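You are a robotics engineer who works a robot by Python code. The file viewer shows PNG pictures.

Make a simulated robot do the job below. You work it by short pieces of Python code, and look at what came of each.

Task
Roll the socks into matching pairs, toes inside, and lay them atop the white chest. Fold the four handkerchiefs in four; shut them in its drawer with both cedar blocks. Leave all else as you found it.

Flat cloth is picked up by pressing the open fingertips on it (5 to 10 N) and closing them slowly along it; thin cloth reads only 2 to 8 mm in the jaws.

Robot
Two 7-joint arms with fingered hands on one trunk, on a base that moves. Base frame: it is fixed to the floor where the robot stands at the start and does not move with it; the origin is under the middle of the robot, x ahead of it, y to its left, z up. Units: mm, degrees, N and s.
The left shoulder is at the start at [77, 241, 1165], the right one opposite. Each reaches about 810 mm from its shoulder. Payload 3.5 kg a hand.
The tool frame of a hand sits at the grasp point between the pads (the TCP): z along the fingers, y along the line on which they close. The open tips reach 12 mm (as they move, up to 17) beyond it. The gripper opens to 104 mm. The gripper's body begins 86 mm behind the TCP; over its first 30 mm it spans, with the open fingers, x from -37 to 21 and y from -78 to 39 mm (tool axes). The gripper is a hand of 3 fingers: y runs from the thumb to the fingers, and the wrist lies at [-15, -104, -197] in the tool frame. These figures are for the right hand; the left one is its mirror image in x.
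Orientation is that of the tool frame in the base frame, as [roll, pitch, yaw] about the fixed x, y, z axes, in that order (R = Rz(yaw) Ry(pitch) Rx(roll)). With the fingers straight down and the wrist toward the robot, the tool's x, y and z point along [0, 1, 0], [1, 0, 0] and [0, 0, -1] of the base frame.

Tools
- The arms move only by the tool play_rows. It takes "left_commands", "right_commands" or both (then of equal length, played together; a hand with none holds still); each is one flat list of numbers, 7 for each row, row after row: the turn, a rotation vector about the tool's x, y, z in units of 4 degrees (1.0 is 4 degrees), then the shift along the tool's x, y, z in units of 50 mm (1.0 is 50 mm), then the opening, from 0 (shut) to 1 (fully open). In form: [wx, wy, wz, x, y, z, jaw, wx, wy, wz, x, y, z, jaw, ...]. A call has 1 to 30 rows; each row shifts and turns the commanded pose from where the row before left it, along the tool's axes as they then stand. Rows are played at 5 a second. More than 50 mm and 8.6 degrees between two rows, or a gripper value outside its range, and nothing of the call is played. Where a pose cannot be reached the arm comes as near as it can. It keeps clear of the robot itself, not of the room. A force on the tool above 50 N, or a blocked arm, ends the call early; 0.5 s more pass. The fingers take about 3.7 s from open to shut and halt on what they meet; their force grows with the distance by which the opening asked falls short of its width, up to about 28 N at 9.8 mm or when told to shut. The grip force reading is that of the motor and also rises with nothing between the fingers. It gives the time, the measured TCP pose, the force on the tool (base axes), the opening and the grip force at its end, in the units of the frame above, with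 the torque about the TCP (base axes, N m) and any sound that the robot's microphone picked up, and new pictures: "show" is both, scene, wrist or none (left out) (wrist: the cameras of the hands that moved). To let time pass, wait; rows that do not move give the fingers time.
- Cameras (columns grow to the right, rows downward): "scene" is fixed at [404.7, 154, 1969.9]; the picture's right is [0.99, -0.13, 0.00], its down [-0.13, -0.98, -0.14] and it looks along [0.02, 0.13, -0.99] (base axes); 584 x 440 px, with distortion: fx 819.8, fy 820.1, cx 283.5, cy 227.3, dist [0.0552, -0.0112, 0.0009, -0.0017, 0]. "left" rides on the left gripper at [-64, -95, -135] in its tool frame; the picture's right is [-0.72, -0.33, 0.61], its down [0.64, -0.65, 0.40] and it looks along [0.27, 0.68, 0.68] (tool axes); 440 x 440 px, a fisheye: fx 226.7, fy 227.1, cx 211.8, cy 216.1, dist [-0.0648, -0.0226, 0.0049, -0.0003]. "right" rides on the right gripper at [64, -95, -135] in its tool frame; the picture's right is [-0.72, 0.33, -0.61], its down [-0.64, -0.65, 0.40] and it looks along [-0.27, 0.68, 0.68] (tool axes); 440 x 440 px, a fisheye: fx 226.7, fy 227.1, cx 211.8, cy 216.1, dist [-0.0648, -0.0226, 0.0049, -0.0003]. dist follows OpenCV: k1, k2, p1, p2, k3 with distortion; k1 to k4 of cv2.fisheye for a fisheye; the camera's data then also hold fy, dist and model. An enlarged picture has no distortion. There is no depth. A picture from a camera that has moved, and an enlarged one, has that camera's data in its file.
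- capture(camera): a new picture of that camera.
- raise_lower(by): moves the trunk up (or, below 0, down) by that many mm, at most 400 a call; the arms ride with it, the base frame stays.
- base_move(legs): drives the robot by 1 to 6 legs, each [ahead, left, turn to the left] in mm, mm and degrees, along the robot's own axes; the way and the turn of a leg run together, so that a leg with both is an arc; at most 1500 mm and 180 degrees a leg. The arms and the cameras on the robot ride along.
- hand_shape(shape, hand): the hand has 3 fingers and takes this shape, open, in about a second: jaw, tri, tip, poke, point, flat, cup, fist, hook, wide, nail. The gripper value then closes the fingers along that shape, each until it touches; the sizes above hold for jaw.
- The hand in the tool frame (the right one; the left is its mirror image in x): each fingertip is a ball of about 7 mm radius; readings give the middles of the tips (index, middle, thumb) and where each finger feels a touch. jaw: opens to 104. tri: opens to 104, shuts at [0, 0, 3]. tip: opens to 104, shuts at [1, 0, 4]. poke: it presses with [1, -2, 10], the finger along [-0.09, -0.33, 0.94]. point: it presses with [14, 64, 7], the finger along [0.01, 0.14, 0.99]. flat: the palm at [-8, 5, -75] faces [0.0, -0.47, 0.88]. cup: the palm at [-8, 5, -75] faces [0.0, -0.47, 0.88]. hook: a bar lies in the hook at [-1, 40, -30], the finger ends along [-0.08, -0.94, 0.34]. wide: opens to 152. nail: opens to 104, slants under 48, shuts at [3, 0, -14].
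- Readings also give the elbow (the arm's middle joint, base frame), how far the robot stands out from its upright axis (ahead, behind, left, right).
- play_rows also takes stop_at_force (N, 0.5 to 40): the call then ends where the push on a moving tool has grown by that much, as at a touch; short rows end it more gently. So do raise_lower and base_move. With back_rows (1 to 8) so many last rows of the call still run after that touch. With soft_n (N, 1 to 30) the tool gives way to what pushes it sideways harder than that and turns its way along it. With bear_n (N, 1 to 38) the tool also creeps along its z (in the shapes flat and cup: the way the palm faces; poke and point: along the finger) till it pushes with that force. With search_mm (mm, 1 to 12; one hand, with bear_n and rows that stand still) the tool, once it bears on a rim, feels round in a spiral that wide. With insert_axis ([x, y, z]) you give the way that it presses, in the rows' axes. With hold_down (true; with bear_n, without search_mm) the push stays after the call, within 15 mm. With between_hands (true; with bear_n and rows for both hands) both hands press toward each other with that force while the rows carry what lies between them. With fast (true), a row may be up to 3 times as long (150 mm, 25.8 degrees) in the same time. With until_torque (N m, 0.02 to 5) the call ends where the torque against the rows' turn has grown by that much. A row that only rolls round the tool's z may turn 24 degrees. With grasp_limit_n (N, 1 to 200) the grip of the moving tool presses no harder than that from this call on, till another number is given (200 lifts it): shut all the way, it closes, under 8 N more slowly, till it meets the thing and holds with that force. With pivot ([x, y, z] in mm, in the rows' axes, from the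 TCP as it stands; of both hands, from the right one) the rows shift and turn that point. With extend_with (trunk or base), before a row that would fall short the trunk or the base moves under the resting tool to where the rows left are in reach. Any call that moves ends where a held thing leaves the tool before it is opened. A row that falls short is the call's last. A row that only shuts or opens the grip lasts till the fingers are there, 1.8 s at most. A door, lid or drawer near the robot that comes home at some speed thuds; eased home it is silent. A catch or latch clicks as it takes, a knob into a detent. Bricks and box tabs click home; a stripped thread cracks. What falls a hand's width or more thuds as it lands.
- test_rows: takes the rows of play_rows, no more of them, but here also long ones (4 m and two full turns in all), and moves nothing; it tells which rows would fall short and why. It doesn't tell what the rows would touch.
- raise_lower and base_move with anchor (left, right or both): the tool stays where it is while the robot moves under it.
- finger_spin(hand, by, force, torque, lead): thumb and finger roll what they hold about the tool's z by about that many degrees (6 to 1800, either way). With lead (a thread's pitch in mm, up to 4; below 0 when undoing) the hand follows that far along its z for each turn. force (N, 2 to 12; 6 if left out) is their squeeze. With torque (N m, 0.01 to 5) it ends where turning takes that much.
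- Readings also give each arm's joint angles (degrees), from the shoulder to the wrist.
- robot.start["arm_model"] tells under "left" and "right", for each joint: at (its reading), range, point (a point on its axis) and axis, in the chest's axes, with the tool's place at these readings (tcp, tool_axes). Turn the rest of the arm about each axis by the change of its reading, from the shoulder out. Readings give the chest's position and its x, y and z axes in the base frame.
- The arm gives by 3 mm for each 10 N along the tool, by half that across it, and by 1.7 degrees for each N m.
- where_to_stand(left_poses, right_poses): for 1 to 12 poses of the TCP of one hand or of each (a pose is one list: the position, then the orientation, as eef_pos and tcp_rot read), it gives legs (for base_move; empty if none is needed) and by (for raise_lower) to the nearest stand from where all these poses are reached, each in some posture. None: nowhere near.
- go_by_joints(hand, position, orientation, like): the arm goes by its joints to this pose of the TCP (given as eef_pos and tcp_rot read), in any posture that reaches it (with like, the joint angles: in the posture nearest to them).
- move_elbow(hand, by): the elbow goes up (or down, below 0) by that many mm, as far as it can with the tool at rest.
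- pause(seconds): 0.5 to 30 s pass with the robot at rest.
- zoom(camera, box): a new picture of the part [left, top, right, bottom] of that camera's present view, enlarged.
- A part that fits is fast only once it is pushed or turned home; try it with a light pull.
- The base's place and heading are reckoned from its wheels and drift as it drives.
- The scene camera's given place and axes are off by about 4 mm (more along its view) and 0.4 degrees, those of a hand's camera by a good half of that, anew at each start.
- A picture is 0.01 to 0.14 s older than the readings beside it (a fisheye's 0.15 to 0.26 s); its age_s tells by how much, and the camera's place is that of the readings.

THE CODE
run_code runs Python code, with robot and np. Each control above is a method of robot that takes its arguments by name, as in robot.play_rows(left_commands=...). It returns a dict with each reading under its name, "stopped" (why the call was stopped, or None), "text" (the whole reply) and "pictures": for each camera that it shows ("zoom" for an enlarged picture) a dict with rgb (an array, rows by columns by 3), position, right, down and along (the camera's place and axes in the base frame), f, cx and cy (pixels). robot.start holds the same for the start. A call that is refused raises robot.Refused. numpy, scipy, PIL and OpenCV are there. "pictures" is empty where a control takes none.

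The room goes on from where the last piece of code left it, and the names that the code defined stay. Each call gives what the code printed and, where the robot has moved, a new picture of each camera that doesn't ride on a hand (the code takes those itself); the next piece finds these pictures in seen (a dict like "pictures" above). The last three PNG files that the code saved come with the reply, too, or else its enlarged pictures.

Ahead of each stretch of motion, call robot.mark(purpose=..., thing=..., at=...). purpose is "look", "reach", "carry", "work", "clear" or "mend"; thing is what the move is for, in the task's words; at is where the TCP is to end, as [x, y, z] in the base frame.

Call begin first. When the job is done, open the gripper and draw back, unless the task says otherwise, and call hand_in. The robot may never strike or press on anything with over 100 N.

Request:
begin()

```text
The code runs in /workdir/runs/start0.
clock: 0.0
left_eef_pos: [326.8, 428.1, 1029.5]
left_tcp_rot: [-179.9, 0.0, 90.0]
left_force: [0.0, 0.0, 0.0]
left_wrist_torque: [0.0, 0.0, 0.0]
left_width: 103.6
left_finger_force: 0.1
left_shape: jaw
left_fingertips: [[-5.7, 58.4, 2.6], [10.9, 59.1, 3.3], [-0.5, -59.0, 1.9]]
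left_joint angles: [-26.2, 60.5, 69.2, 139.2, 80.4, -93.1, 20.9]
left_elbow: [13.0, 516.0, 1057.0]
right_eef_pos: [461.9, 43.9, 942.2]
right_tcp_rot: [180.0, -0.1, 89.9]
right_force: [0.0, 0.0, 0.0]
right_wrist_torque: [0.0, 0.0, 0.0]
right_width: 103.6
right_finger_force: 0.0
right_shape: jaw
right_fingertips: [[6.1, 57.9, 3.1], [-11.6, 59.7, 4.1], [0.0, -58.6, 2.0]]
right_joint angles: [94.1, 7.3, -90.0, 107.6, -131.7, 96.9, -82.2]
right_elbow: [379.0, -250.0, 1138.0]
trunk travel left (down, up): [-262.0, 492.0]
robot x, y, heading: [1.1, 3.2, -0.1]
stands out: [540.0, 240.0, 580.0, 310.0]
chest position: [57.6, 0.0, 1167.9]
chest axes: [[0.9871, 0.0, -0.1599], [0.0, 1.0, 0.0], [0.1599, 0.0, 0.9871]]
at 0 s; pictures: scene
```

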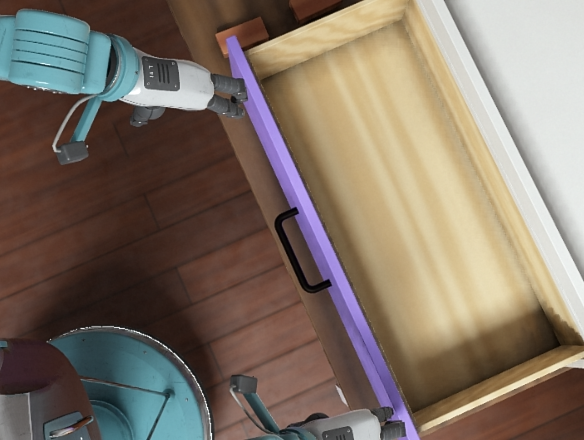

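```python
import numpy as np, json
from PIL import Image
s=robot.start
for k,v in s.items():
    if k=='pictures':
        for c,p in v.items(): print(c,{a:b for a,b in p.items() if a!='rgb'})
    else: print(k, v)
ims=[]
for c in ['scene','left','right']:
    r=robot.capture(camera=c)
    p=r['pictures'][c]
    print(c,{a:b for a,b in p.items() if a!='rgb'})
    Image.fromarray(p['rgb']).resize((p['rgb'].shape[1]*2,p['rgb'].shape[0]*2),Image.LANCZOS).save(c+'.png')
```

```text
stopped None
text clock: 0.0
left_eef_pos: [326.8, 428.1, 1029.5]
left_tcp_rot: [-179.9, 0.0, 90.0]
left_force: [0.0, 0.0, 0.0]
left_wrist_torque: [0.0, 0.0, 0.0]
left_width: 103.6
left_finger_force: 0.1
left_shape: jaw
left_fingertips: [[-5.7, 58.4, 2.6], [10.9, 59.1, 3.3], [-0.5, -59.0, 1.9]]
left_joint angles: [-26.2, 60.5, 69.2, 139.2, 80.4, -93.1, 20.9]
left_elbow: [13.0, 516.0, 1057.0]
right_eef_pos: [461.9, 43.9, 942.2]
right_tcp_rot: [180.0, -0.1, 89.9]
right_force: [0.0, 0.0, 0.0]
right_wrist_torque: [0.0, 0.0, 0.0]
right_width: 103.6
right_finger_force: 0.0
right_shape: jaw
right_fingertips: [[6.1, 57.9, 3.1], [-11.6, 59.7, 4.1], [0.0, -58.6, 2.0]]
right_joint angles: [94.1, 7.3, -90.0, 107.6, -131.7, 96.9, -82.2]
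right_elbow: [379.0, -250.0, 1138.0]
trunk travel left (down, up): [-262.0, 492.0]
robot x, y, heading: [1.1, 3.2, -0.1]
stands out: [540.0, 240.0, 580.0, 310.0]
chest position: [57.6, 0.0, 1167.9]
chest axes: [[0.9871, 0.0, -0.1599], [0.0, 1.0, 0.0], [0.1599, 0.0, 0.9871]]
clock 0.0
left_eef_pos [326.8, 428.1, 1029.5]
left_tcp_rot [-179.9, 0.0, 90.0]
left_force [0.0, 0.0, 0.0]
left_wrist_torque [0.0, 0.0, 0.0]
left_width 103.6
left_finger_force 0.1
left_shape jaw
left_fingertips [[-5.7, 58.4, 2.6], [10.9, 59.1, 3.3], [-0.5, -59.0, 1.9]]
left_joint angles [-26.2, 60.5, 69.2, 139.2, 80.4, -93.1, 20.9]
left_elbow [13.0, 516.0, 1057.0]
right_eef_pos [461.9, 43.9, 942.2]
right_tcp_rot [180.0, -0.1, 89.9]
right_force [0.0, 0.0, 0.0]
right_wrist_torque [0.0, 0.0, 0.0]
right_width 103.6
right_finger_force 0.0
right_shape jaw
right_fingertips [[6.1, 57.9, 3.1], [-11.6, 59.7, 4.1], [0.0, -58.6, 2.0]]
right_joint angles [94.1, 7.3, -90.0, 107.6, -131.7, 96.9, -82.2]
right_elbow [379.0, -250.0, 1138.0]
trunk travel left (down, up) [-262.0, 492.0]
robot x, y, heading [1.1, 3.2, -0.1]
stands out [540.0, 240.0, 580.0, 310.0]
chest position [57.6, 0.0, 1167.9]
chest axes [[0.9871, 0.0, -0.1599], [0.0, 1.0, 0.0], [0.1599, 0.0, 0.9871]]
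scene {'position': array([ 404.7,  154. , 1969.9]), 'right': array([ 0.9909, -0.1347,  0.    ]), 'down': array([-0.1335, -0.9817, -0.136 ]), 'along': array([ 0.0183,  0.1348, -0.9907]), 'f': 819.8, 'cx': 283.5, 'cy': 227.3, 'fy': 820.1, 'dist': array([ 0.0552, -0.0112,  0.0009, -0.0017,  0.    ]), 'model': 'radial', 'age_s': 0.02}
right {'position': array([ 366.9,  108.4, 1077.5]), 'right': array([ 0.3261, -0.7205,  0.6121]), 'down': array([-0.6538, -0.6395, -0.4044]), 'along': array([ 0.6828, -0.2683, -0.6796]), 'f': 226.7, 'cx': 211.8, 'cy': 216.1, 'fy': 227.1, 'dist': array([-0.0648, -0.0226,  0.0049, -0.0003]), 'model': 'fisheye', 'age_s': 0.244}
left {'position': array([ 231.8,  363.3, 1166. ]), 'right': array([-0.3278, -0.7194, -0.6125]), 'down': array([-0.654 ,  0.6405, -0.4025]), 'along': array([ 0.6819,  0.2686, -0.6804]), 'f': 226.7, 'cx': 211.8, 'cy': 216.1, 'fy': 227.1, 'dist': array([-0.0648, -0.0226,  0.0049, -0.0003]), 'model': 'fisheye', 'age_s': 0.231}
arm_model {'left': {'at': [-26.22, 60.46, 69.23, 139.16, 80.4, -93.1, 20.94], 'range': [[-66.0, 170.0], [-23.0, 147.0], [-147.0, 147.0], [2.0, 144.0], [-164.0, 164.0], [-115.0, 115.0], [-172.0, 172.0]], 'point': [[20.0, 173.5, 0.0], [20.0, 240.5, 0.0], [0.3, 319.2, -40.0], [-26.2, 516.2, -116.9], [38.6, 510.7, -49.6], [153.7, 443.2, 84.7], [193.3, 443.2, 46.5]], 'axis': [[0.0, -1.0, 0.0], [0.8971, 0.0, -0.4419], [0.2179, -0.87, 0.4423], [0.7024, -0.1749, -0.69], [-0.608, 0.3567, -0.7093], [-0.2479, -0.934, -0.2572], [-0.7203, 0.0001, 0.6937]], 'slides': [False, False, False, False, False, False, False], 'tcp': [287.9, 428.1, -93.6], 'tool_axes': [[-0.0001, 1.0, -0.0002], [0.9875, 0.0001, 0.1577], [0.1577, -0.0002, -0.9875]]}, 'right': {'at': [94.06, 7.32, -90.01, 107.61, -131.67, 96.85, -82.22], 'range': [[-66.0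, 170.0], [-23.0, 147.0], [-147.0, 147.0], [2.0, 144.0], [-164.0, 164.0], [-115.0, 115.0], [-172.0, 172.0]], 'point': [[20.0, -173.5, 0.0], [20.0, -240.5, 0.0], [109.5, -252.0, 6.3], [322.0, -250.4, 21.4], [334.4, -157.6, 22.3], [300.6, 28.6, 19.8], [340.3, 28.6, -18.3]], 'axis': [[0.0, -1.0, 0.0], [0.0707, 0.0, -0.9975], [0.9894, -0.1274, 0.0701], [-0.0707, 0.0002, 0.9975], [-0.1783, 0.9839, -0.0128], [-0.6862, -0.1337, -0.7151], [0.7215, 0.0004, -0.6924]], 'slides': [False, False, False, False, False, False, False], 'tcp': [435.2, 43.9, -158.2], 'tool_axes': [[0.0009, 1.0, 0.0016], [0.9872, -0.0011, 0.1595], [0.1595, 0.0014, -0.9872]]}}
scene {'position': array([ 404.7,  154. , 1969.9]), 'right': array([ 0.9909, -0.1347,  0.    ]), 'down': array([-0.1335, -0.9817, -0.136 ]), 'along': array([ 0.0183,  0.1348, -0.9907]), 'f': 819.8, 'cx': 283.5, 'cy': 227.3, 'fy': 820.1, 'dist': array([ 0.0552, -0.0112,  0.0009, -0.0017,  0.    ]), 'model': 'radial', 'age_s': 0.02}
left {'position': array([ 231.8,  363.3, 1166. ]), 'right': array([-0.3278, -0.7194, -0.6125]), 'down': array([-0.654 ,  0.6405, -0.4025]), 'along': array([ 0.6819,  0.2686, -0.6804]), 'f': 226.7, 'cx': 211.8, 'cy': 216.1, 'fy': 227.1, 'dist': array([-0.0648, -0.0226,  0.0049, -0.0003]), 'model': 'fisheye', 'age_s': 0.231}
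right {'position': array([ 366.9,  108.4, 1077.5]), 'right': array([ 0.3261, -0.7205,  0.6121]), 'down': array([-0.6538, -0.6395, -0.4044]), 'along': array([ 0.6828, -0.2683, -0.6796]), 'f': 226.7, 'cx': 211.8, 'cy': 216.1, 'fy': 227.1, 'dist': array([-0.0648, -0.0226,  0.0049, -0.0003]), 'model': 'fisheye', 'age_s': 0.244}
at 0 s; pictures: scene.png, left.png, right.png
```

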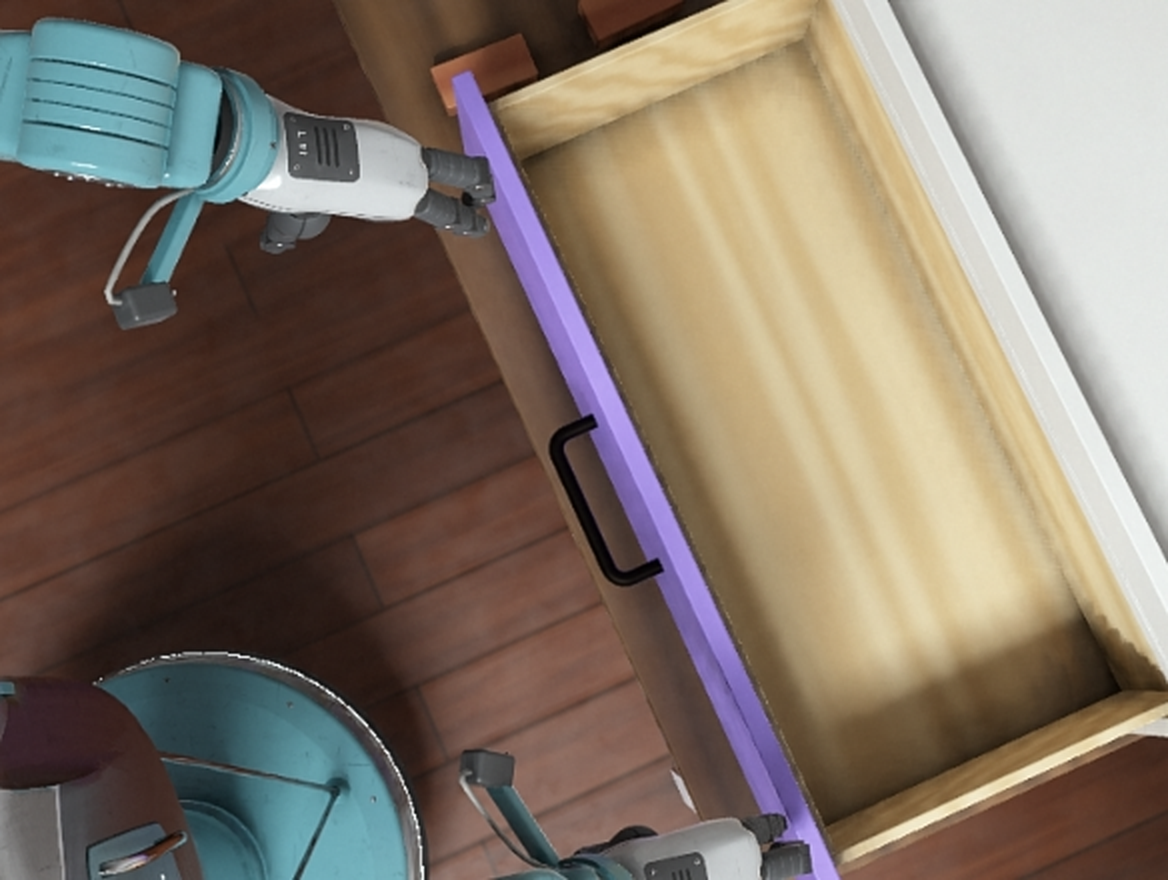

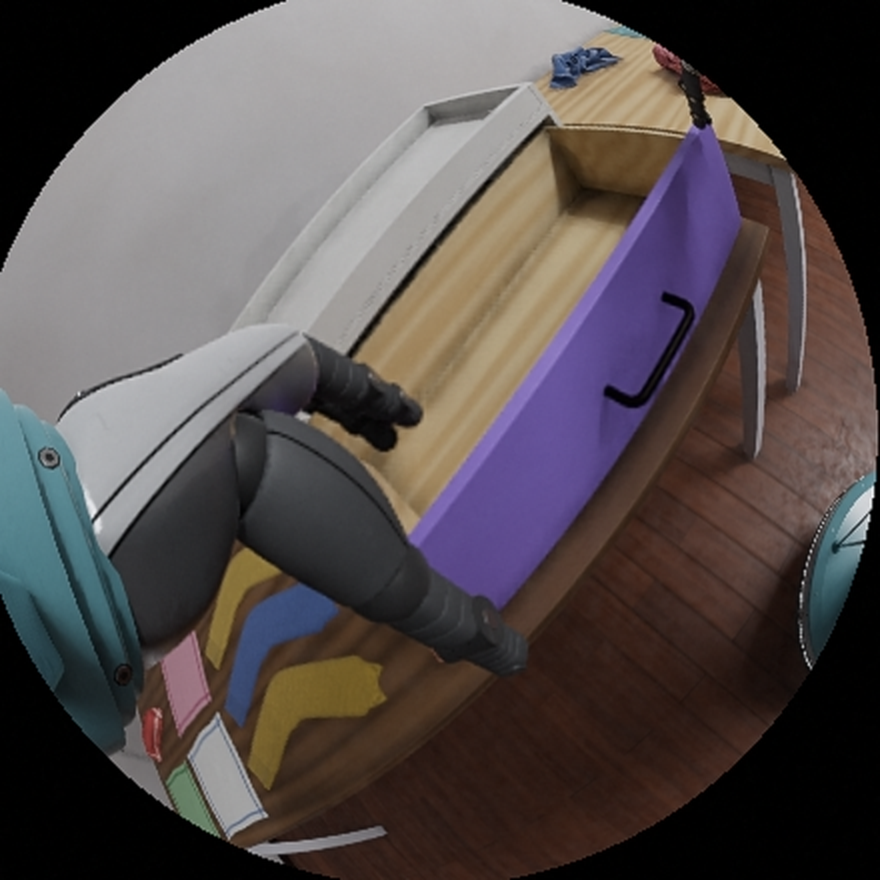

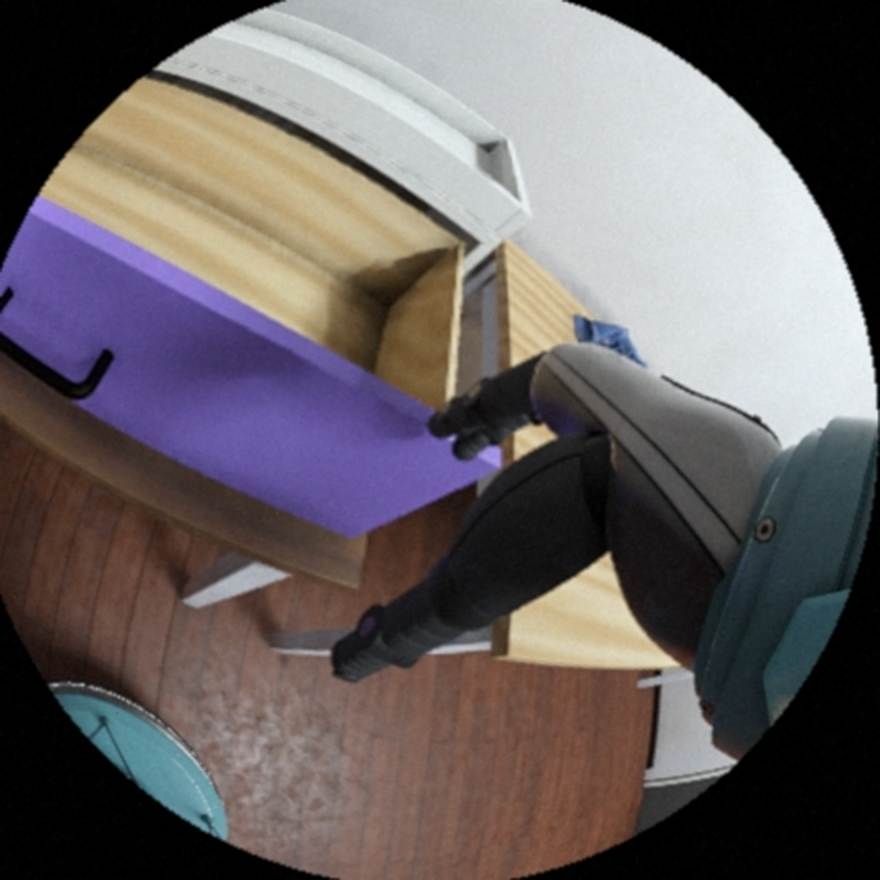

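```python
def sv(p,name,scale=1):
    im=Image.fromarray(p['rgb'])
    if scale!=1: im=im.resize((int(im.width*scale),int(im.height*scale)),Image.LANCZOS)
    im.save(name)
r=robot.zoom(camera='left',box=[50,250,230,430]); p=r['pictures']['zoom']; print({a:b for a,b in p.items() if a!='rgb'},p['rgb'].shape); sv(p,'z1.png',1.5)
r=robot.zoom(camera='left',box=[250,0,400,150]); p=r['pictures']['zoom']; sv(p,'z2.png',1.5)
r=robot.zoom(camera='scene',box=[180,0,380,120]); p=r['pictures']['zoom']; sv(p,'z3.png',1.5)
```

```text
{'position': array([ 231.8,  363.3, 1166. ]), 'right': array([-0.3278, -0.7194, -0.6125]), 'down': array([-0.654 ,  0.6405, -0.4025]), 'along': array([ 0.6819,  0.2686, -0.6804]), 'f': 192.2, 'cx': 412.1, 'cy': 27.6, 'age_s': 0.231} (440, 440, 3)
at 0 s; pictures: z1.png, z2.png, z3.png
```

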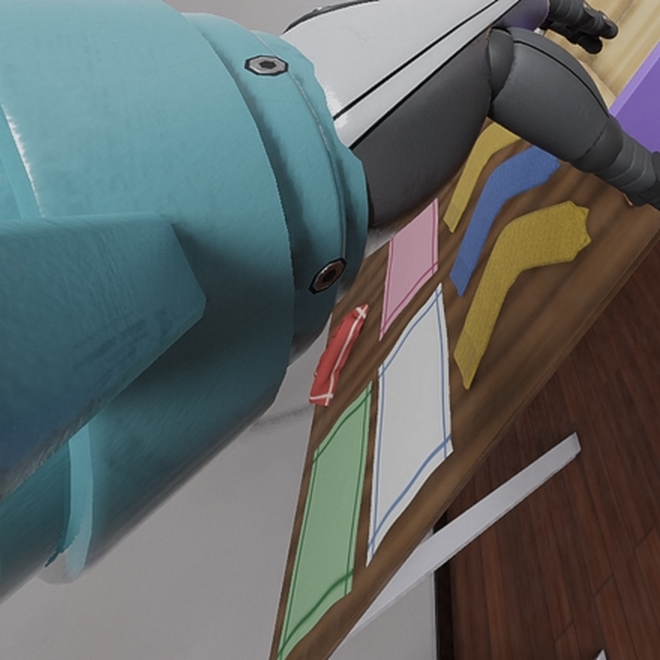

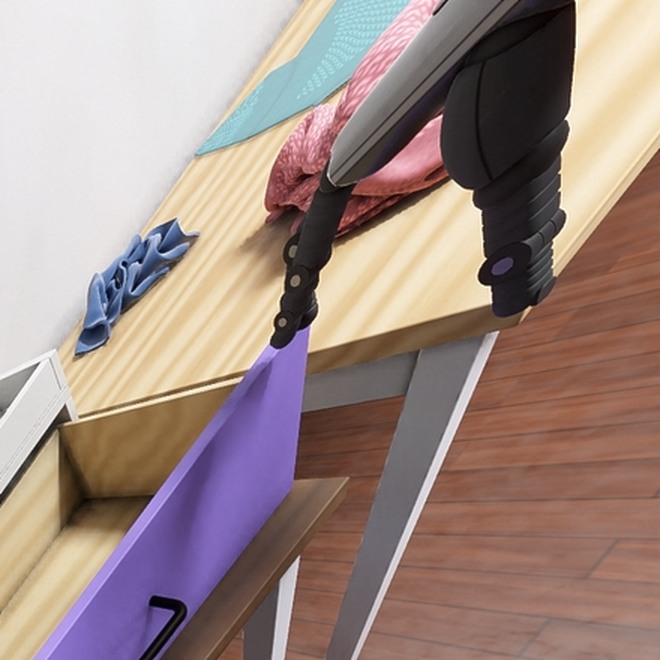

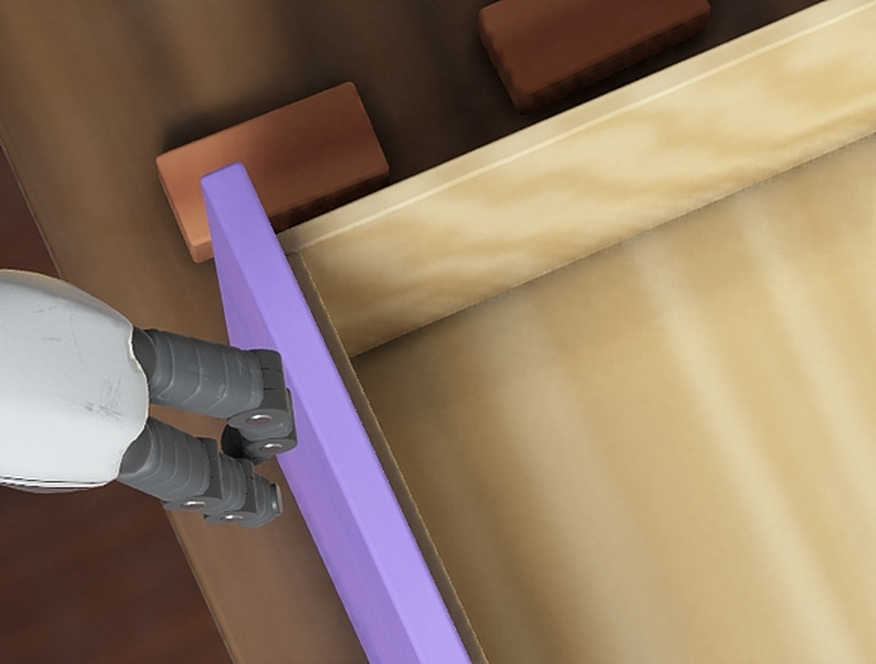

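```python
import cv2
from scipy.spatial.transform import Rotation as Rot
np.set_printoptions(precision=1,suppress=True,linewidth=150)
def camR(p): return np.array([p['right'],p['down'],p['along']])
def ray(p,uv):
    uv=np.array(uv,float).reshape(-1,1,2)
    K=np.array([[p['f'],0,p['cx']],[0,p.get('fy',p['f']),p['cy']],[0,0,1.]])
    if p.get('model')=='fisheye':
        x=(uv[:,0,0]-p['cx'])/p['f']; y=(uv[:,0,1]-p['cy'])/p['fy']; td=np.hypot(x,y); k=p['dist']
        th=td.copy()
        for _ in range(30):
            f=th*(1+k[0]*th**2+k[1]*th**4+k[2]*th**6+k[3]*th**8)-td
            df=1+3*k[0]*th**2+5*k[1]*th**4+7*k[2]*th**6+9*k[3]*th**8
            th=th-f/df
        s=np.sin(th)/np.maximum(td,1e-9)
        d=np.stack([x*s,y*s,np.cos(th)],1)
    else:
        if p.get('dist') is not None and p.get('model'):
            n=cv2.undistortPoints(uv,K,np.array(p['dist'],float))[:,0]
        else:
            n=np.stack([(uv[:,0,0]-p['cx'])/p['f'],(uv[:,0,1]-p['cy'])/p.get('fy',p['f'])],1)
        d=np.c_[n,np.ones(len(n))]
    d=d@camR(p); return d/np.linalg.norm(d,axis=1,keepdims=True)
def proj(p,P):
    P=np.array(P,float).reshape(-1,3)
    c=(P-p['position'])@camR(p).T
    if p.get('model')=='fisheye':
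        r=np.hypot(c[:,0],c[:,1]); th=np.arctan2(r,c[:,2]); k=p['dist']
        td=th*(1+k[0]*th**2+k[1]*th**4+k[2]*th**6+k[3]*th**8)
        s=td/np.maximum(r,1e-9)
        uv=np.stack([c[:,0]*s*p['f']+p['cx'],c[:,1]*s*p['fy']+p['cy']],1)
        uv[th>1.35]=-1e4
        return uv
    x=c[:,0]/c[:,2]; y=c[:,1]/c[:,2]
    if p.get('model'):
        k1,k2,p1,p2,k3=p['dist']; r2=x*x+y*y; rad=1+k1*r2+k2*r2*r2+k3*r2**3
        x,y=x*rad+2*p1*x*y+p2*(r2+2*x*x), y*rad+p1*(r2+2*y*y)+2*p2*x*y
    uv=np.stack([x*p['f']+p['cx'],y*p.get('fy',p['f'])+p['cy']],1)
    uv[c[:,2]<=0]=-1e4
    return uv
def onz(p,uv,z):
    d=ray(p,uv); t=(z-p['position'][2])/d[:,2]
    return p['position']+d*t[:,None]
def tri(obs):
    A=np.zeros((3,3)); b=np.zeros(3); L=[]
    for p,uv in obs:
        d=ray(p,uv)[0]; M=np.eye(3)-np.outer(d,d); A+=M; b+=M@p['position']; L.append((M,p['position']))
    X=np.linalg.solve(A,b)
    return X,[float(np.linalg.norm(M@(X-o))) for M,o in L]
def cap(c): return robot.capture(camera=c)['pictures'][c]
S0,L0,R0=cap('scene'),cap('left'),cap('right')
def h(u,v): return ((u+.5)/2-.5,(v+.5)/2-.5)
print('handle L foot',tri([(S0,h(594,421)),(L0,h(608,392))]))
print('handle R foot',tri([(S0,h(660,567)),(L0,h(665,297)),(R0,h(107,353))]))
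print('drawer right back corner',tri([(S0,h(1166,710)),(L0,h(549,126)),(R0,h(463,246))]))
print('drawer inner right back bottom',tri([(S0,h(1121,690)),(L0,h(583,189)),(R0,h(388,305))]))
print('table corner',tri([(L0,h(768,227)),(R0,h(360,587))]))
print('chest top right front',tri([(L0,h(531,84)),(R0,h(530,212))]))
print('chest top right back',tri([(L0,h(425,105)),(R0,h(509,138))]))
print('purple right top',tri([(L0,h(709,126)),(R0,h(500,463))]))
print('purple right bottom',tri([(L0,h(741,219)),(R0,h(352,537))]))
```

```text
handle L foot (array([446.3, 326.8, 843.4]), [1.8047632180550264, 1.8047632180550237])
handle R foot (array([477.9, 219.7, 842.6]), [2.2176138450530765, 1.318764022069058, 1.8093489578900546])
drawer right back corner (array([785.8,  87.4, 896.2]), [3.4900094036760825, 6.159068527964195, 3.708751984645226])
drawer inner right back bottom (array([800.1,  95.5, 766.1]), [1.137755636936539, 1.4895270893212569, 2.1276247409271534])
table corner (array([511.9, -32.3, 746.5]), [0.9369986898699371, 0.9369986898698726])
chest top right front (array([797.5,  67.8, 967.9]), [1.739004452375401, 1.739004452375394])
chest top right back (array([1054.4,  151.2,  969.7]), [3.326897105580129, 3.326897105580286])
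purple right top (array([564.4, -16.6, 902. ]), [2.9318345083714177, 2.9318345083716366])
purple right bottom (array([538.3,   1.3, 764.9]), [2.099166371568827, 2.099166371568988])
at 0 s; pictures: none, as the robot has not moved
```

```python
from PIL import ImageDraw
P=onz(S0,[h(335,0),h(440,245),h(560,500),h(695,815)],745); print(P)
d=P[0]-P[-1]; print(np.degrees(np.arctan2(-d[0],d[1])))
TH=np.radians(17.0)
def Rz(a): return np.array([[np.cos(a),-np.sin(a),0],[np.sin(a),np.cos(a),0],[0,0,1.]])
def T2B(P): return np.array(P,float)@Rz(TH).T
def B2T(P): return np.array(P,float)@Rz(TH)
def ortho(p,z,ur,vr,res=1.0,grid=50,name=None,extra=None):
    # picture: up = +u, left = +v
    us=np.arange(ur[1],ur[0],-res); vs=np.arange(vr[1],vr[0],-res)
    V,U=np.meshgrid(vs,us)
    Pp=T2B(np.stack([U.ravel(),V.ravel(),np.full(U.size,z)],1))
    uv=proj(p,Pp).astype(np.float32)
    im=cv2.remap(np.ascontiguousarray(p['rgb']),uv[:,0].reshape(U.shape),uv[:,1].reshape(U.shape),cv2.INTER_CUBIC)
    if name is None: return im
    return drawgrid(im,ur,vr,res,grid,name,extra)
def drawgrid(im,ur,vr,res,grid,name,extra=None):
    I=Image.fromarray(im).convert('RGBA'); O=Image.new('RGBA',I.size,(0,0,0,0)); D=ImageDraw.Draw(O)
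    if grid:
        for u in np.arange(np.ceil(ur[0]/grid)*grid,ur[1],grid):
            y=(ur[1]-u)/res; D.line([(0,y),(I.width,y)],fill=(0,255,255,70)); D.text((2,y-11),str(int(u)),fill=(255,255,0,255))
        for v in np.arange(np.ceil(vr[0]/grid)*grid,vr[1],grid):
            x=(vr[1]-v)/res; D.line([(x,0),(x,I.height)],fill=(0,255,255,70)); D.text((x+2,2),str(int(v)),fill=(255,255,0,255))
    if extra is not None:
        for q in extra:
            x=(vr[1]-q[1])/res; y=(ur[1]-q[0])/res; D.ellipse([x-3,y-3,x+3,y+3],outline=(255,0,255,255))
    Image.alpha_composite(I,O).convert('RGB').save(name); return im
ortho(L0,745,(200,1400),(-400,2000),2,100,'o1.png')
ortho(S0,745,(200,1000),(-300,600),1,100,'o2.png')
print(B2T(P))
```

```text
[[296.2 700.  745. ]
 [352.4 494.9 745. ]
 [417.2 287.7 745. ]
 [483.9  45.5 745. ]]
16.010368967582966
[[487.9 582.8 745. ]
 [481.7 370.2 745. ]
 [483.  153.2 745. ]
 [476.1 -97.9 745. ]]
at 0 s; pictures: o1.png, o2.png
```

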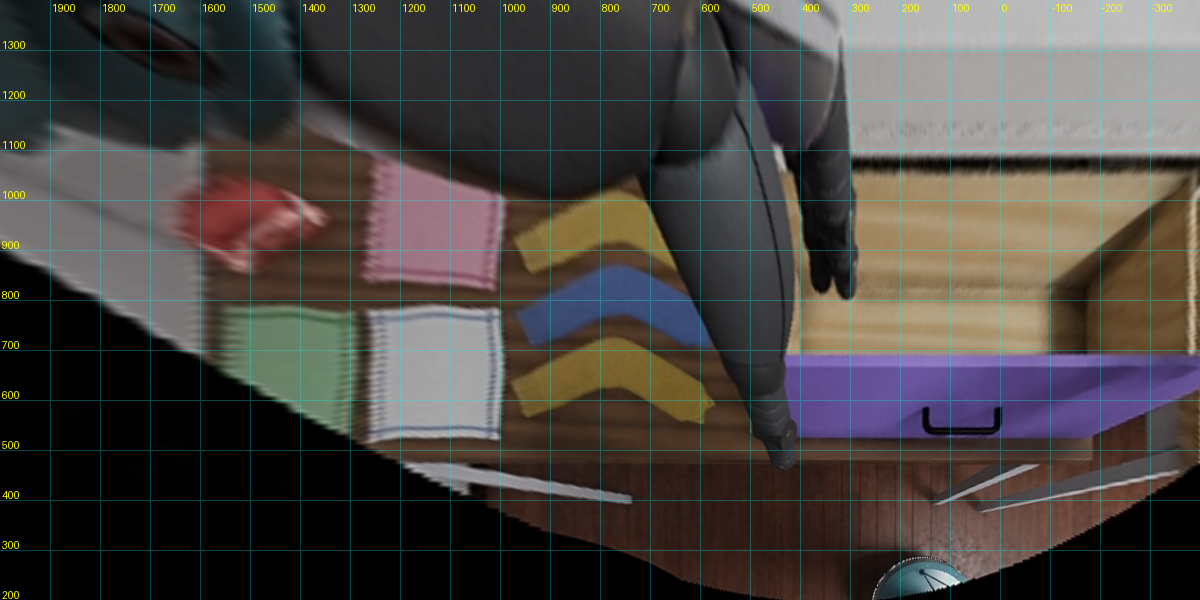

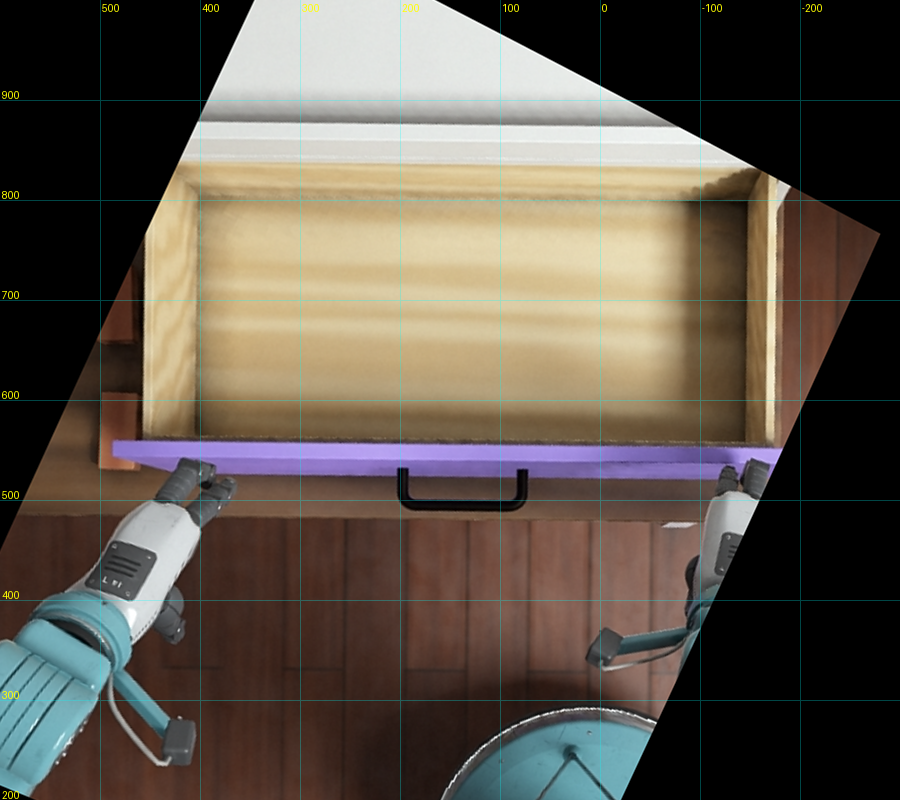

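```python
TH=np.radians(16.0)
ST={'r':robot.start}
def upd(r):
    ST['r']=r; return r
def basepose():
    return np.array(ST['r']['robot x, y, heading'],float)
def leg_to(u,v,hd=0.0):
    x,y,a=basepose(); tgt=T2B([u,v,0])[:2]; dth=np.radians(np.degrees(TH)+hd-a)
    d=Rz(-np.radians(a))[:2,:2]@(tgt-[x,y])
    if abs(dth)>1e-4:
        M=np.array([[np.sin(dth),-(1-np.cos(dth))],[1-np.cos(dth),np.sin(dth)]])/dth
        d=np.linalg.solve(M,d)
    return [float(d[0]),float(d[1]),float(np.degrees(dth))]
leg=leg_to(130,780); print(leg)
robot.mark(purpose='reach',thing='socks',at=T2B([592,824,942]).tolist())
r=upd(robot.base_move(legs=[leg])); print(r['text'])
print(B2T([*basepose()[:2],0]))
S1,L1,R1=cap('scene'),cap('left'),cap('right')
print({a:b for a,b in S1.items() if a!='rgb'})
sv(L1,'left.png',2); sv(R1,'right.png',2)
```

```text
[18.01718130898944, 790.0986567269599, 16.1]
clock: 4.3
left_eef_pos: [112.0, 1288.4, 1029.9]
left_tcp_rot: [-179.9, 0.0, 105.2]
left_force: [-0.2, -0.1, 0.2]
left_wrist_torque: [0.03, -0.02, 0.0]
left_width: 103.6
left_finger_force: 0.0
left_shape: jaw
left_fingertips: [[-5.7, 58.4, 2.6], [10.9, 59.1, 3.3], [-0.5, -59.0, 1.9]]
left_joint angles: [-26.2, 60.4, 69.2, 139.1, 80.4, -93.1, 20.9]
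left_elbow: [-214.0, 1292.0, 1057.0]
right_eef_pos: [343.1, 953.0, 942.3]
right_tcp_rot: [180.0, -0.1, 105.1]
right_force: [0.5, 0.1, -0.2]
right_wrist_torque: [-0.02, 0.05, -0.01]
right_width: 103.6
right_finger_force: 0.1
right_shape: jaw
right_fingertips: [[6.1, 57.9, 3.1], [-11.6, 59.7, 4.1], [0.0, -58.6, 2.0]]
right_joint angles: [94.1, 7.3, -90.0, 107.6, -131.7, 96.9, -82.2]
right_elbow: [340.0, 648.0, 1138.0]
trunk travel left (down, up): [-262.0, 492.0]
robot x, y, heading: [-92.7, 793.3, 15.1]
stands out: [540.0, 240.0, 580.0, 310.0]
chest position: [-35.6, 804.7, 1167.9]
chest axes: [[0.9526, 0.2588, -0.1598], [-0.2621, 0.965, 0.0008], [0.1544, 0.0411, 0.9872]]
[129.6 788.1   0. ]
{'position': array([ 404.7,  154. , 1969.9]), 'right': array([ 1. , -0.1,  0. ]), 'down': array([-0.1, -1. , -0.1]), 'along': array([ 0. ,  0.1, -1. ]), 'f': 819.8, 'cx': 283.5, 'cy': 227.3, 'fy': 820.1, 'dist': array([ 0.1, -0. ,  0. , -0. ,  0. ]), 'model': 'radial', 'age_s': 0.051}
at 4 s; pictures: scene, left.png, right.png
```

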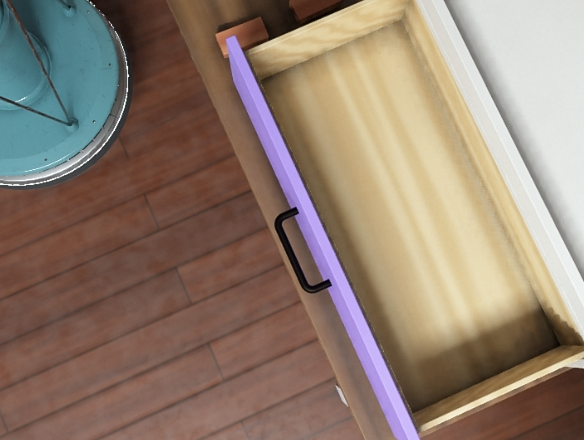

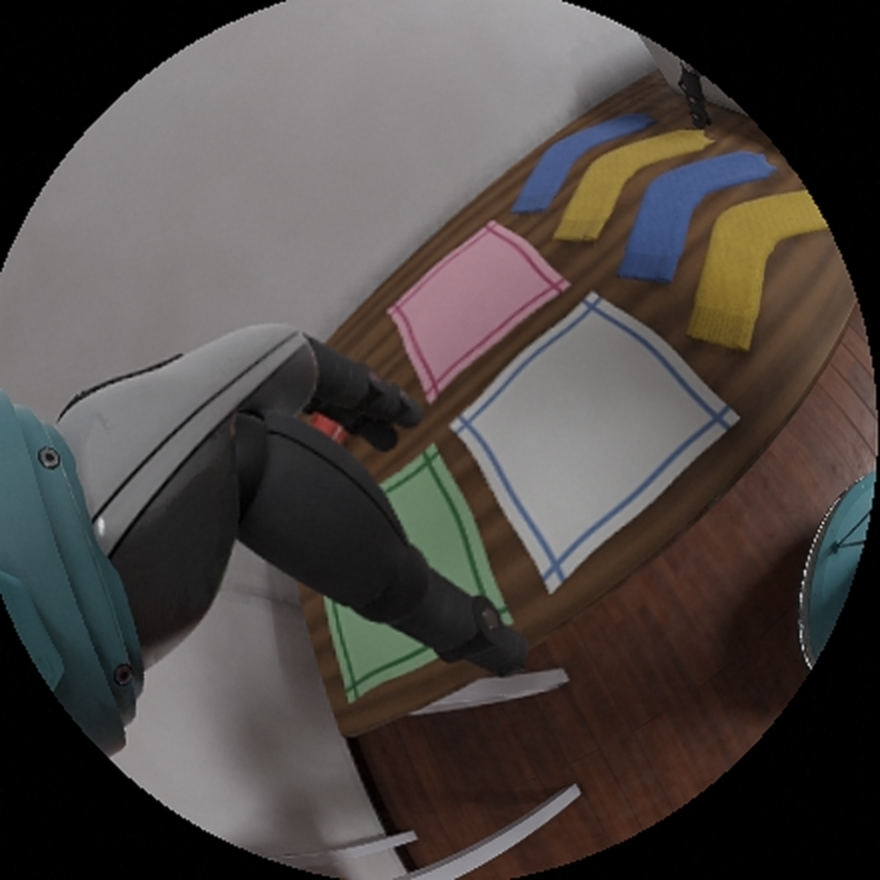

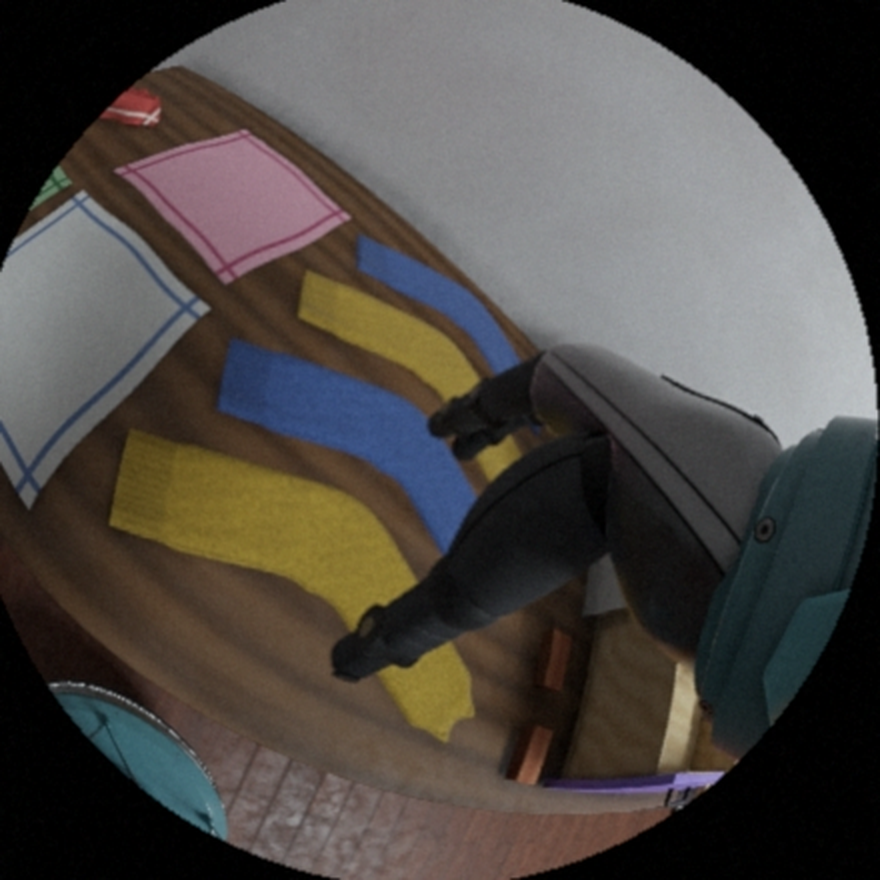

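```python
np.set_printoptions(precision=2,suppress=True,linewidth=150)
for n,a,b in [('white FR cross',(724,415),(27,479)),('white BR cross',(593,307),(192,306)),('white BL',(467,426),(80,204)),('pink FR',(559,286),(229,272)),('pink BR',(492,229),(341,216)),('pink FL',(431,389),(128,172))]:
    X,e=tri([(L1,h(*a)),(R1,h(*b))]); print(n,B2T(X),e)
def zm(c,box): return robot.zoom(camera=c,box=[int(b) for b in box])['pictures']['zoom']
def mosaic(c,z,ur,vr,res=1.0,tile=90,base=None):
    # high-res ortho from several zooms of a hand camera
    p0=base if base is not None else cap(c)
    us=np.arange(ur[1],ur[0],-res); vs=np.arange(vr[1],vr[0],-res); V,U=np.meshgrid(vs,us)
    Pp=T2B(np.stack([U.ravel(),V.ravel(),np.full(U.size,z)],1))
    uv=proj(p0,Pp); out=np.zeros((U.size,3),np.uint8)
    ok=(uv[:,0]>=0)&(uv[:,0]<440)&(uv[:,1]>=0)&(uv[:,1]<440)
    im0=ortho(p0,z,ur,vr,res); out[:]=im0.reshape(-1,3)
    ti=(uv//tile).astype(int); keys=set(map(tuple,ti[ok]))
    for k in keys:
        m=ok&(ti[:,0]==k[0])&(ti[:,1]==k[1])
        if m.sum()<400: continue
        lo=uv[m].min(0)-4; hi=uv[m].max(0)+4; cen=(lo+hi)/2; s=max((hi-lo).max()/2,20)
        cen=np.clip(cen,s,440-s)
        try: pz=zm(c,[cen[0]-s,cen[1]-s,cen[0]+s,cen[1]+s])
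        except Exception as e: continue
        q=proj(pz,Pp[m]).astype(np.float32); H,W=pz['rgb'].shape[:2]
        good=(q[:,0]>=0)&(q[:,0]<W-1)&(q[:,1]>=0)&(q[:,1]<H-1)
        from scipy.ndimage import map_coordinates
        vals=np.stack([map_coordinates(pz['rgb'][:,:,i],[q[good,1],q[good,0]],order=1) for i in range(3)],1)
        idx=np.where(m)[0][good]; out[idx]=vals
    return out.reshape(*U.shape,3)
import time; t=time.time()
a=mosaic('right',745,(450,1230),(400,1400),1.0,base=R1); drawgrid(a,(450,1230),(400,1400),1.0,50,'o1.png')
b=mosaic('left',745,(450,1230),(550,1650),1.0,base=L1); drawgrid(b,(450,1230),(550,1650),1.0,50,'o2.png')
print(time.time()-t)
```

```text
white FR cross [ 524.93 1016.94  749.97] [0.5030435663734746, 0.5030435663737532]
white BR cross [ 761.14 1022.35  737.59] [0.22186096434507876, 0.22186096434494665]
white BL [ 757.93 1251.88  733.04] [0.7351321002652209, 0.7351321002651269]
pink FR [ 829.88 1028.77  738.5 ] [1.8386005031908164, 1.8386005031908574]
pink BR [1070.64 1010.89  732.23] [1.625099968257027, 1.6250999682572012]
pink FL [ 851.86 1266.09  735.  ] [4.708302621966908, 4.708302621967353]
11.932063341140747
at 4 s; pictures: o1.png, o2.png
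```

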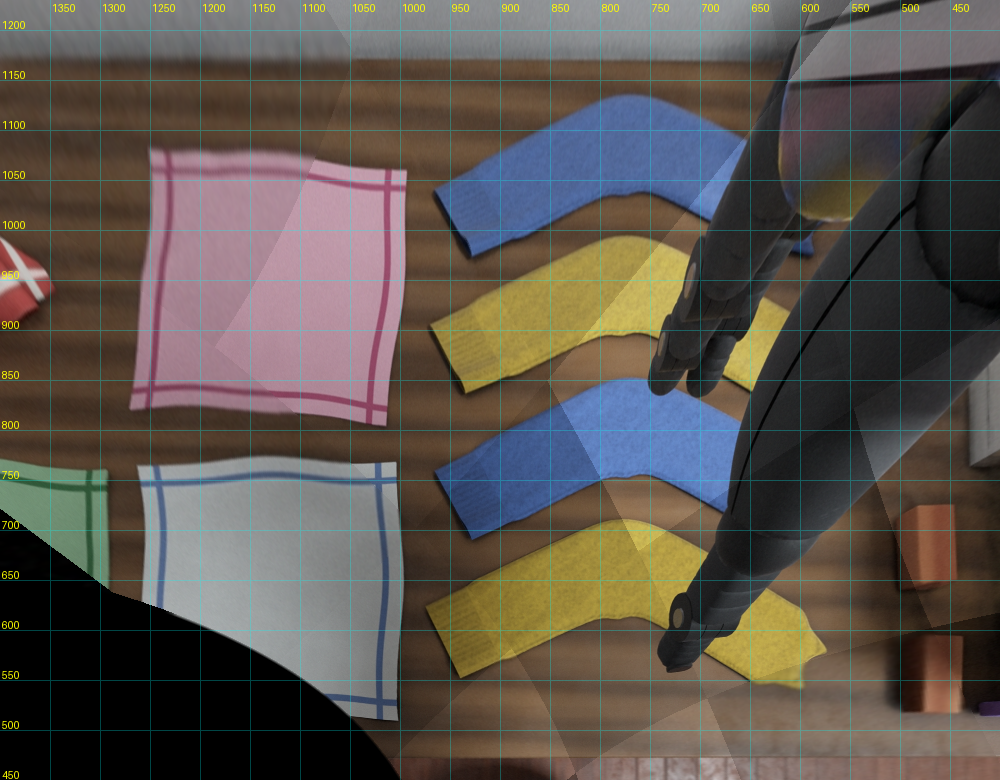

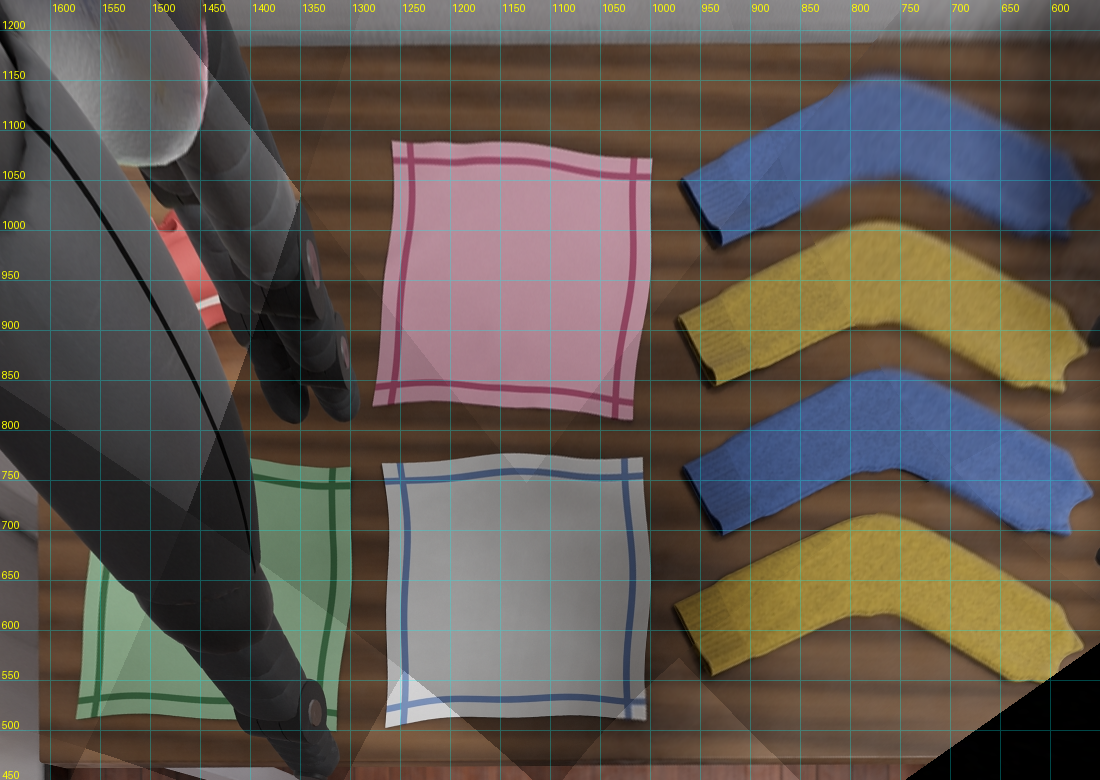

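```python
RD=np.array([[0,1,0],[1,0,0],[0,0,-1.]]).T   # columns = tool axes, fingers down, wrist toward robot
def ori(yaw=0,tilt=0,side=0):
    # table frame. yaw: tool y turned left from +u. tilt>0: fingers point forward along tool-y heading (body leans to the thumb side). side>0: fingers point to the left of heading
    return Rz(np.radians(yaw))@Rot.from_euler('x',side,degrees=True).as_matrix()@Rot.from_euler('y',-tilt,degrees=True).as_matrix()@RD
def cur(hand):
    r=ST['r']; p=B2T(r[hand+'_eef_pos']); R=Rz(-TH)@Rot.from_euler('xyz',r[hand+'_tcp_rot'],degrees=True).as_matrix(); return p,R
def poseB(p,R): return [*map(float,T2B(p)),*map(float,Rot.from_matrix(Rz(TH)@R).as_euler('xyz',degrees=True))]
def stand(Lp=None,Rp=None):
    kw={}
    if Lp: kw['left_poses']=[poseB(*x) for x in Lp]
    if Rp: kw['right_poses']=[poseB(*x) for x in Rp]
    return robot.where_to_stand(**kw)
print(ori(0,20)[:,2],ori(0,0,20)[:,2],ori(90)[:,1])
for u in (750,870,1020):
  for yl,yr in ((0,0),(-64,64),(-30,30),(26,-26)):
    r=stand([([u,920,750],ori(yl))],[([u,620,750],ori(yr))]); print(u,yl,r['text'])
```

```text
[ 0.34  0.   -0.94] [ 0.    0.34 -0.94] [0. 1. 0.]
750 0 legs: []
by: -100.0
750 -64 legs: []
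by: -200.0
750 -30 legs: []
by: -100.0
750 26 legs: []
by: -100.0
870 0 legs: [[75.0, 0.0, 0.0]]
by: -100.0
870 -64 legs: [[150.0, 0.0, 0.0]]
by: -100.0
870 -30 legs: [[75.0, 0.0, 0.0]]
by: -200.0
870 26 legs: [[75.0, 0.0, 0.0]]
by: -200.0
1020 0 legs: [[225.0, 0.0, 0.0]]
by: -100.0
1020 -64 legs: [[225.0, 0.0, 0.0]]
by: -100.0
1020 -30 legs: [[225.0, 0.0, 0.0]]
by: -100.0
1020 26 legs: [[225.0, 0.0, 0.0]]
by: -100.0
at 4 s; pictures: scene
```

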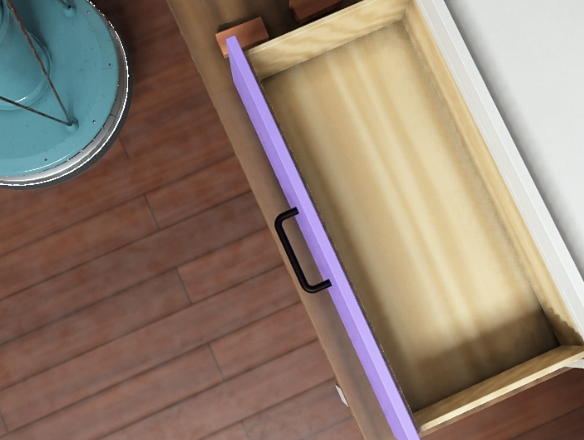

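```python
from scipy.spatial.transform import Slerp
from scipy.optimize import least_squares
AM=robot.start['arm_model']
def fk(hand,q):
    m=AM[hand]; R=np.eye(3); t=np.zeros(3); pts=[]
    for i in range(7):
        a=np.array(m['axis'][i]); a=a/np.linalg.norm(a); c=np.array(m['point'][i])
        pts.append(R@c+t)
        Ri=Rot.from_rotvec(a*np.radians(q[i]-m['at'][i])).as_matrix()
        t=R@(c-Ri@c)+t; R=R@Ri
    return R@np.array(m['tcp'])+t, R@np.array(m['tool_axes']).T, np.array(pts)
def chest():
    r=ST['r']; return B2T(r['chest position']), Rz(-TH)@np.array(r['chest axes']).T
def ik(hand,p,R,q0=None,ch=None,w=0.02):
    cp,cR=ch if ch is not None else chest()
    pl=cR.T@(np.array(p)-cp); Rl=cR.T@R
    rg=np.array(AM[hand]['range']); q0=np.array(ST['r'][hand+'_joint angles'] if q0 is None else q0,float)
    q0=np.clip(q0,rg[:,0]+2.1,rg[:,1]-2.1)
    def f(q):
        a,b,_=fk(hand,q); return np.r_[a-pl,200*Rot.from_matrix(b@Rl.T).as_rotvec(),w*(q-q0)]
    s=least_squares(f,q0,bounds=(rg[:,0]+2,rg[:,1]-2),max_nfev=60)
    pts=fk(hand,s.x)[2]@cR.T+cp
    return s.x,float(np.linalg.norm(s.fun[:6])),pts
for hd in ('left','right'):
    a,b,pts=fk(hd,ST['r'][hd+'_joint angles']); cp,cR=chest(); print(cR@a+cp,cur(hd)[0]); print(pts@cR.T+cp)
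    print(np.linalg.norm(pts[3]-pts[1]),np.linalg.norm(pts[5]-pts[3]))
p=zm('scene',[0,0,200,200]); sv(p,'z1.png')
p=zm('right',[0,300,140,440]); sv(p,'z2.png')
```

```text
[ 462.78 1207.93 1029.61] [ 462.79 1207.62 1029.9 ]
[[ 209.76  956.54 1164.84]
 [ 210.7  1023.53 1164.9 ]
 [ 185.94 1102.57 1128.54]
 [ 150.18 1300.05 1056.83]
 [ 224.84 1293.64 1112.89]
 [ 359.07 1224.5  1227.1 ]
 [ 392.04 1224.04 1183.05]]
303.0025412786448 279.88492278077445
[592.74 821.7  942.61] [592.49 821.51 942.3 ]
[[ 204.89  609.59 1164.57]
 [ 203.95  542.6  1164.51]
 [ 293.14  529.88 1156.48]
 [ 505.34  528.57 1137.59]
 [ 519.01  621.19 1136.59]
 [ 487.83  807.83 1139.69]
 [ 520.99  807.37 1095.77]]
302.91908092400575 279.8240915527578
at 4 s; pictures: z1.png, z2.png
```

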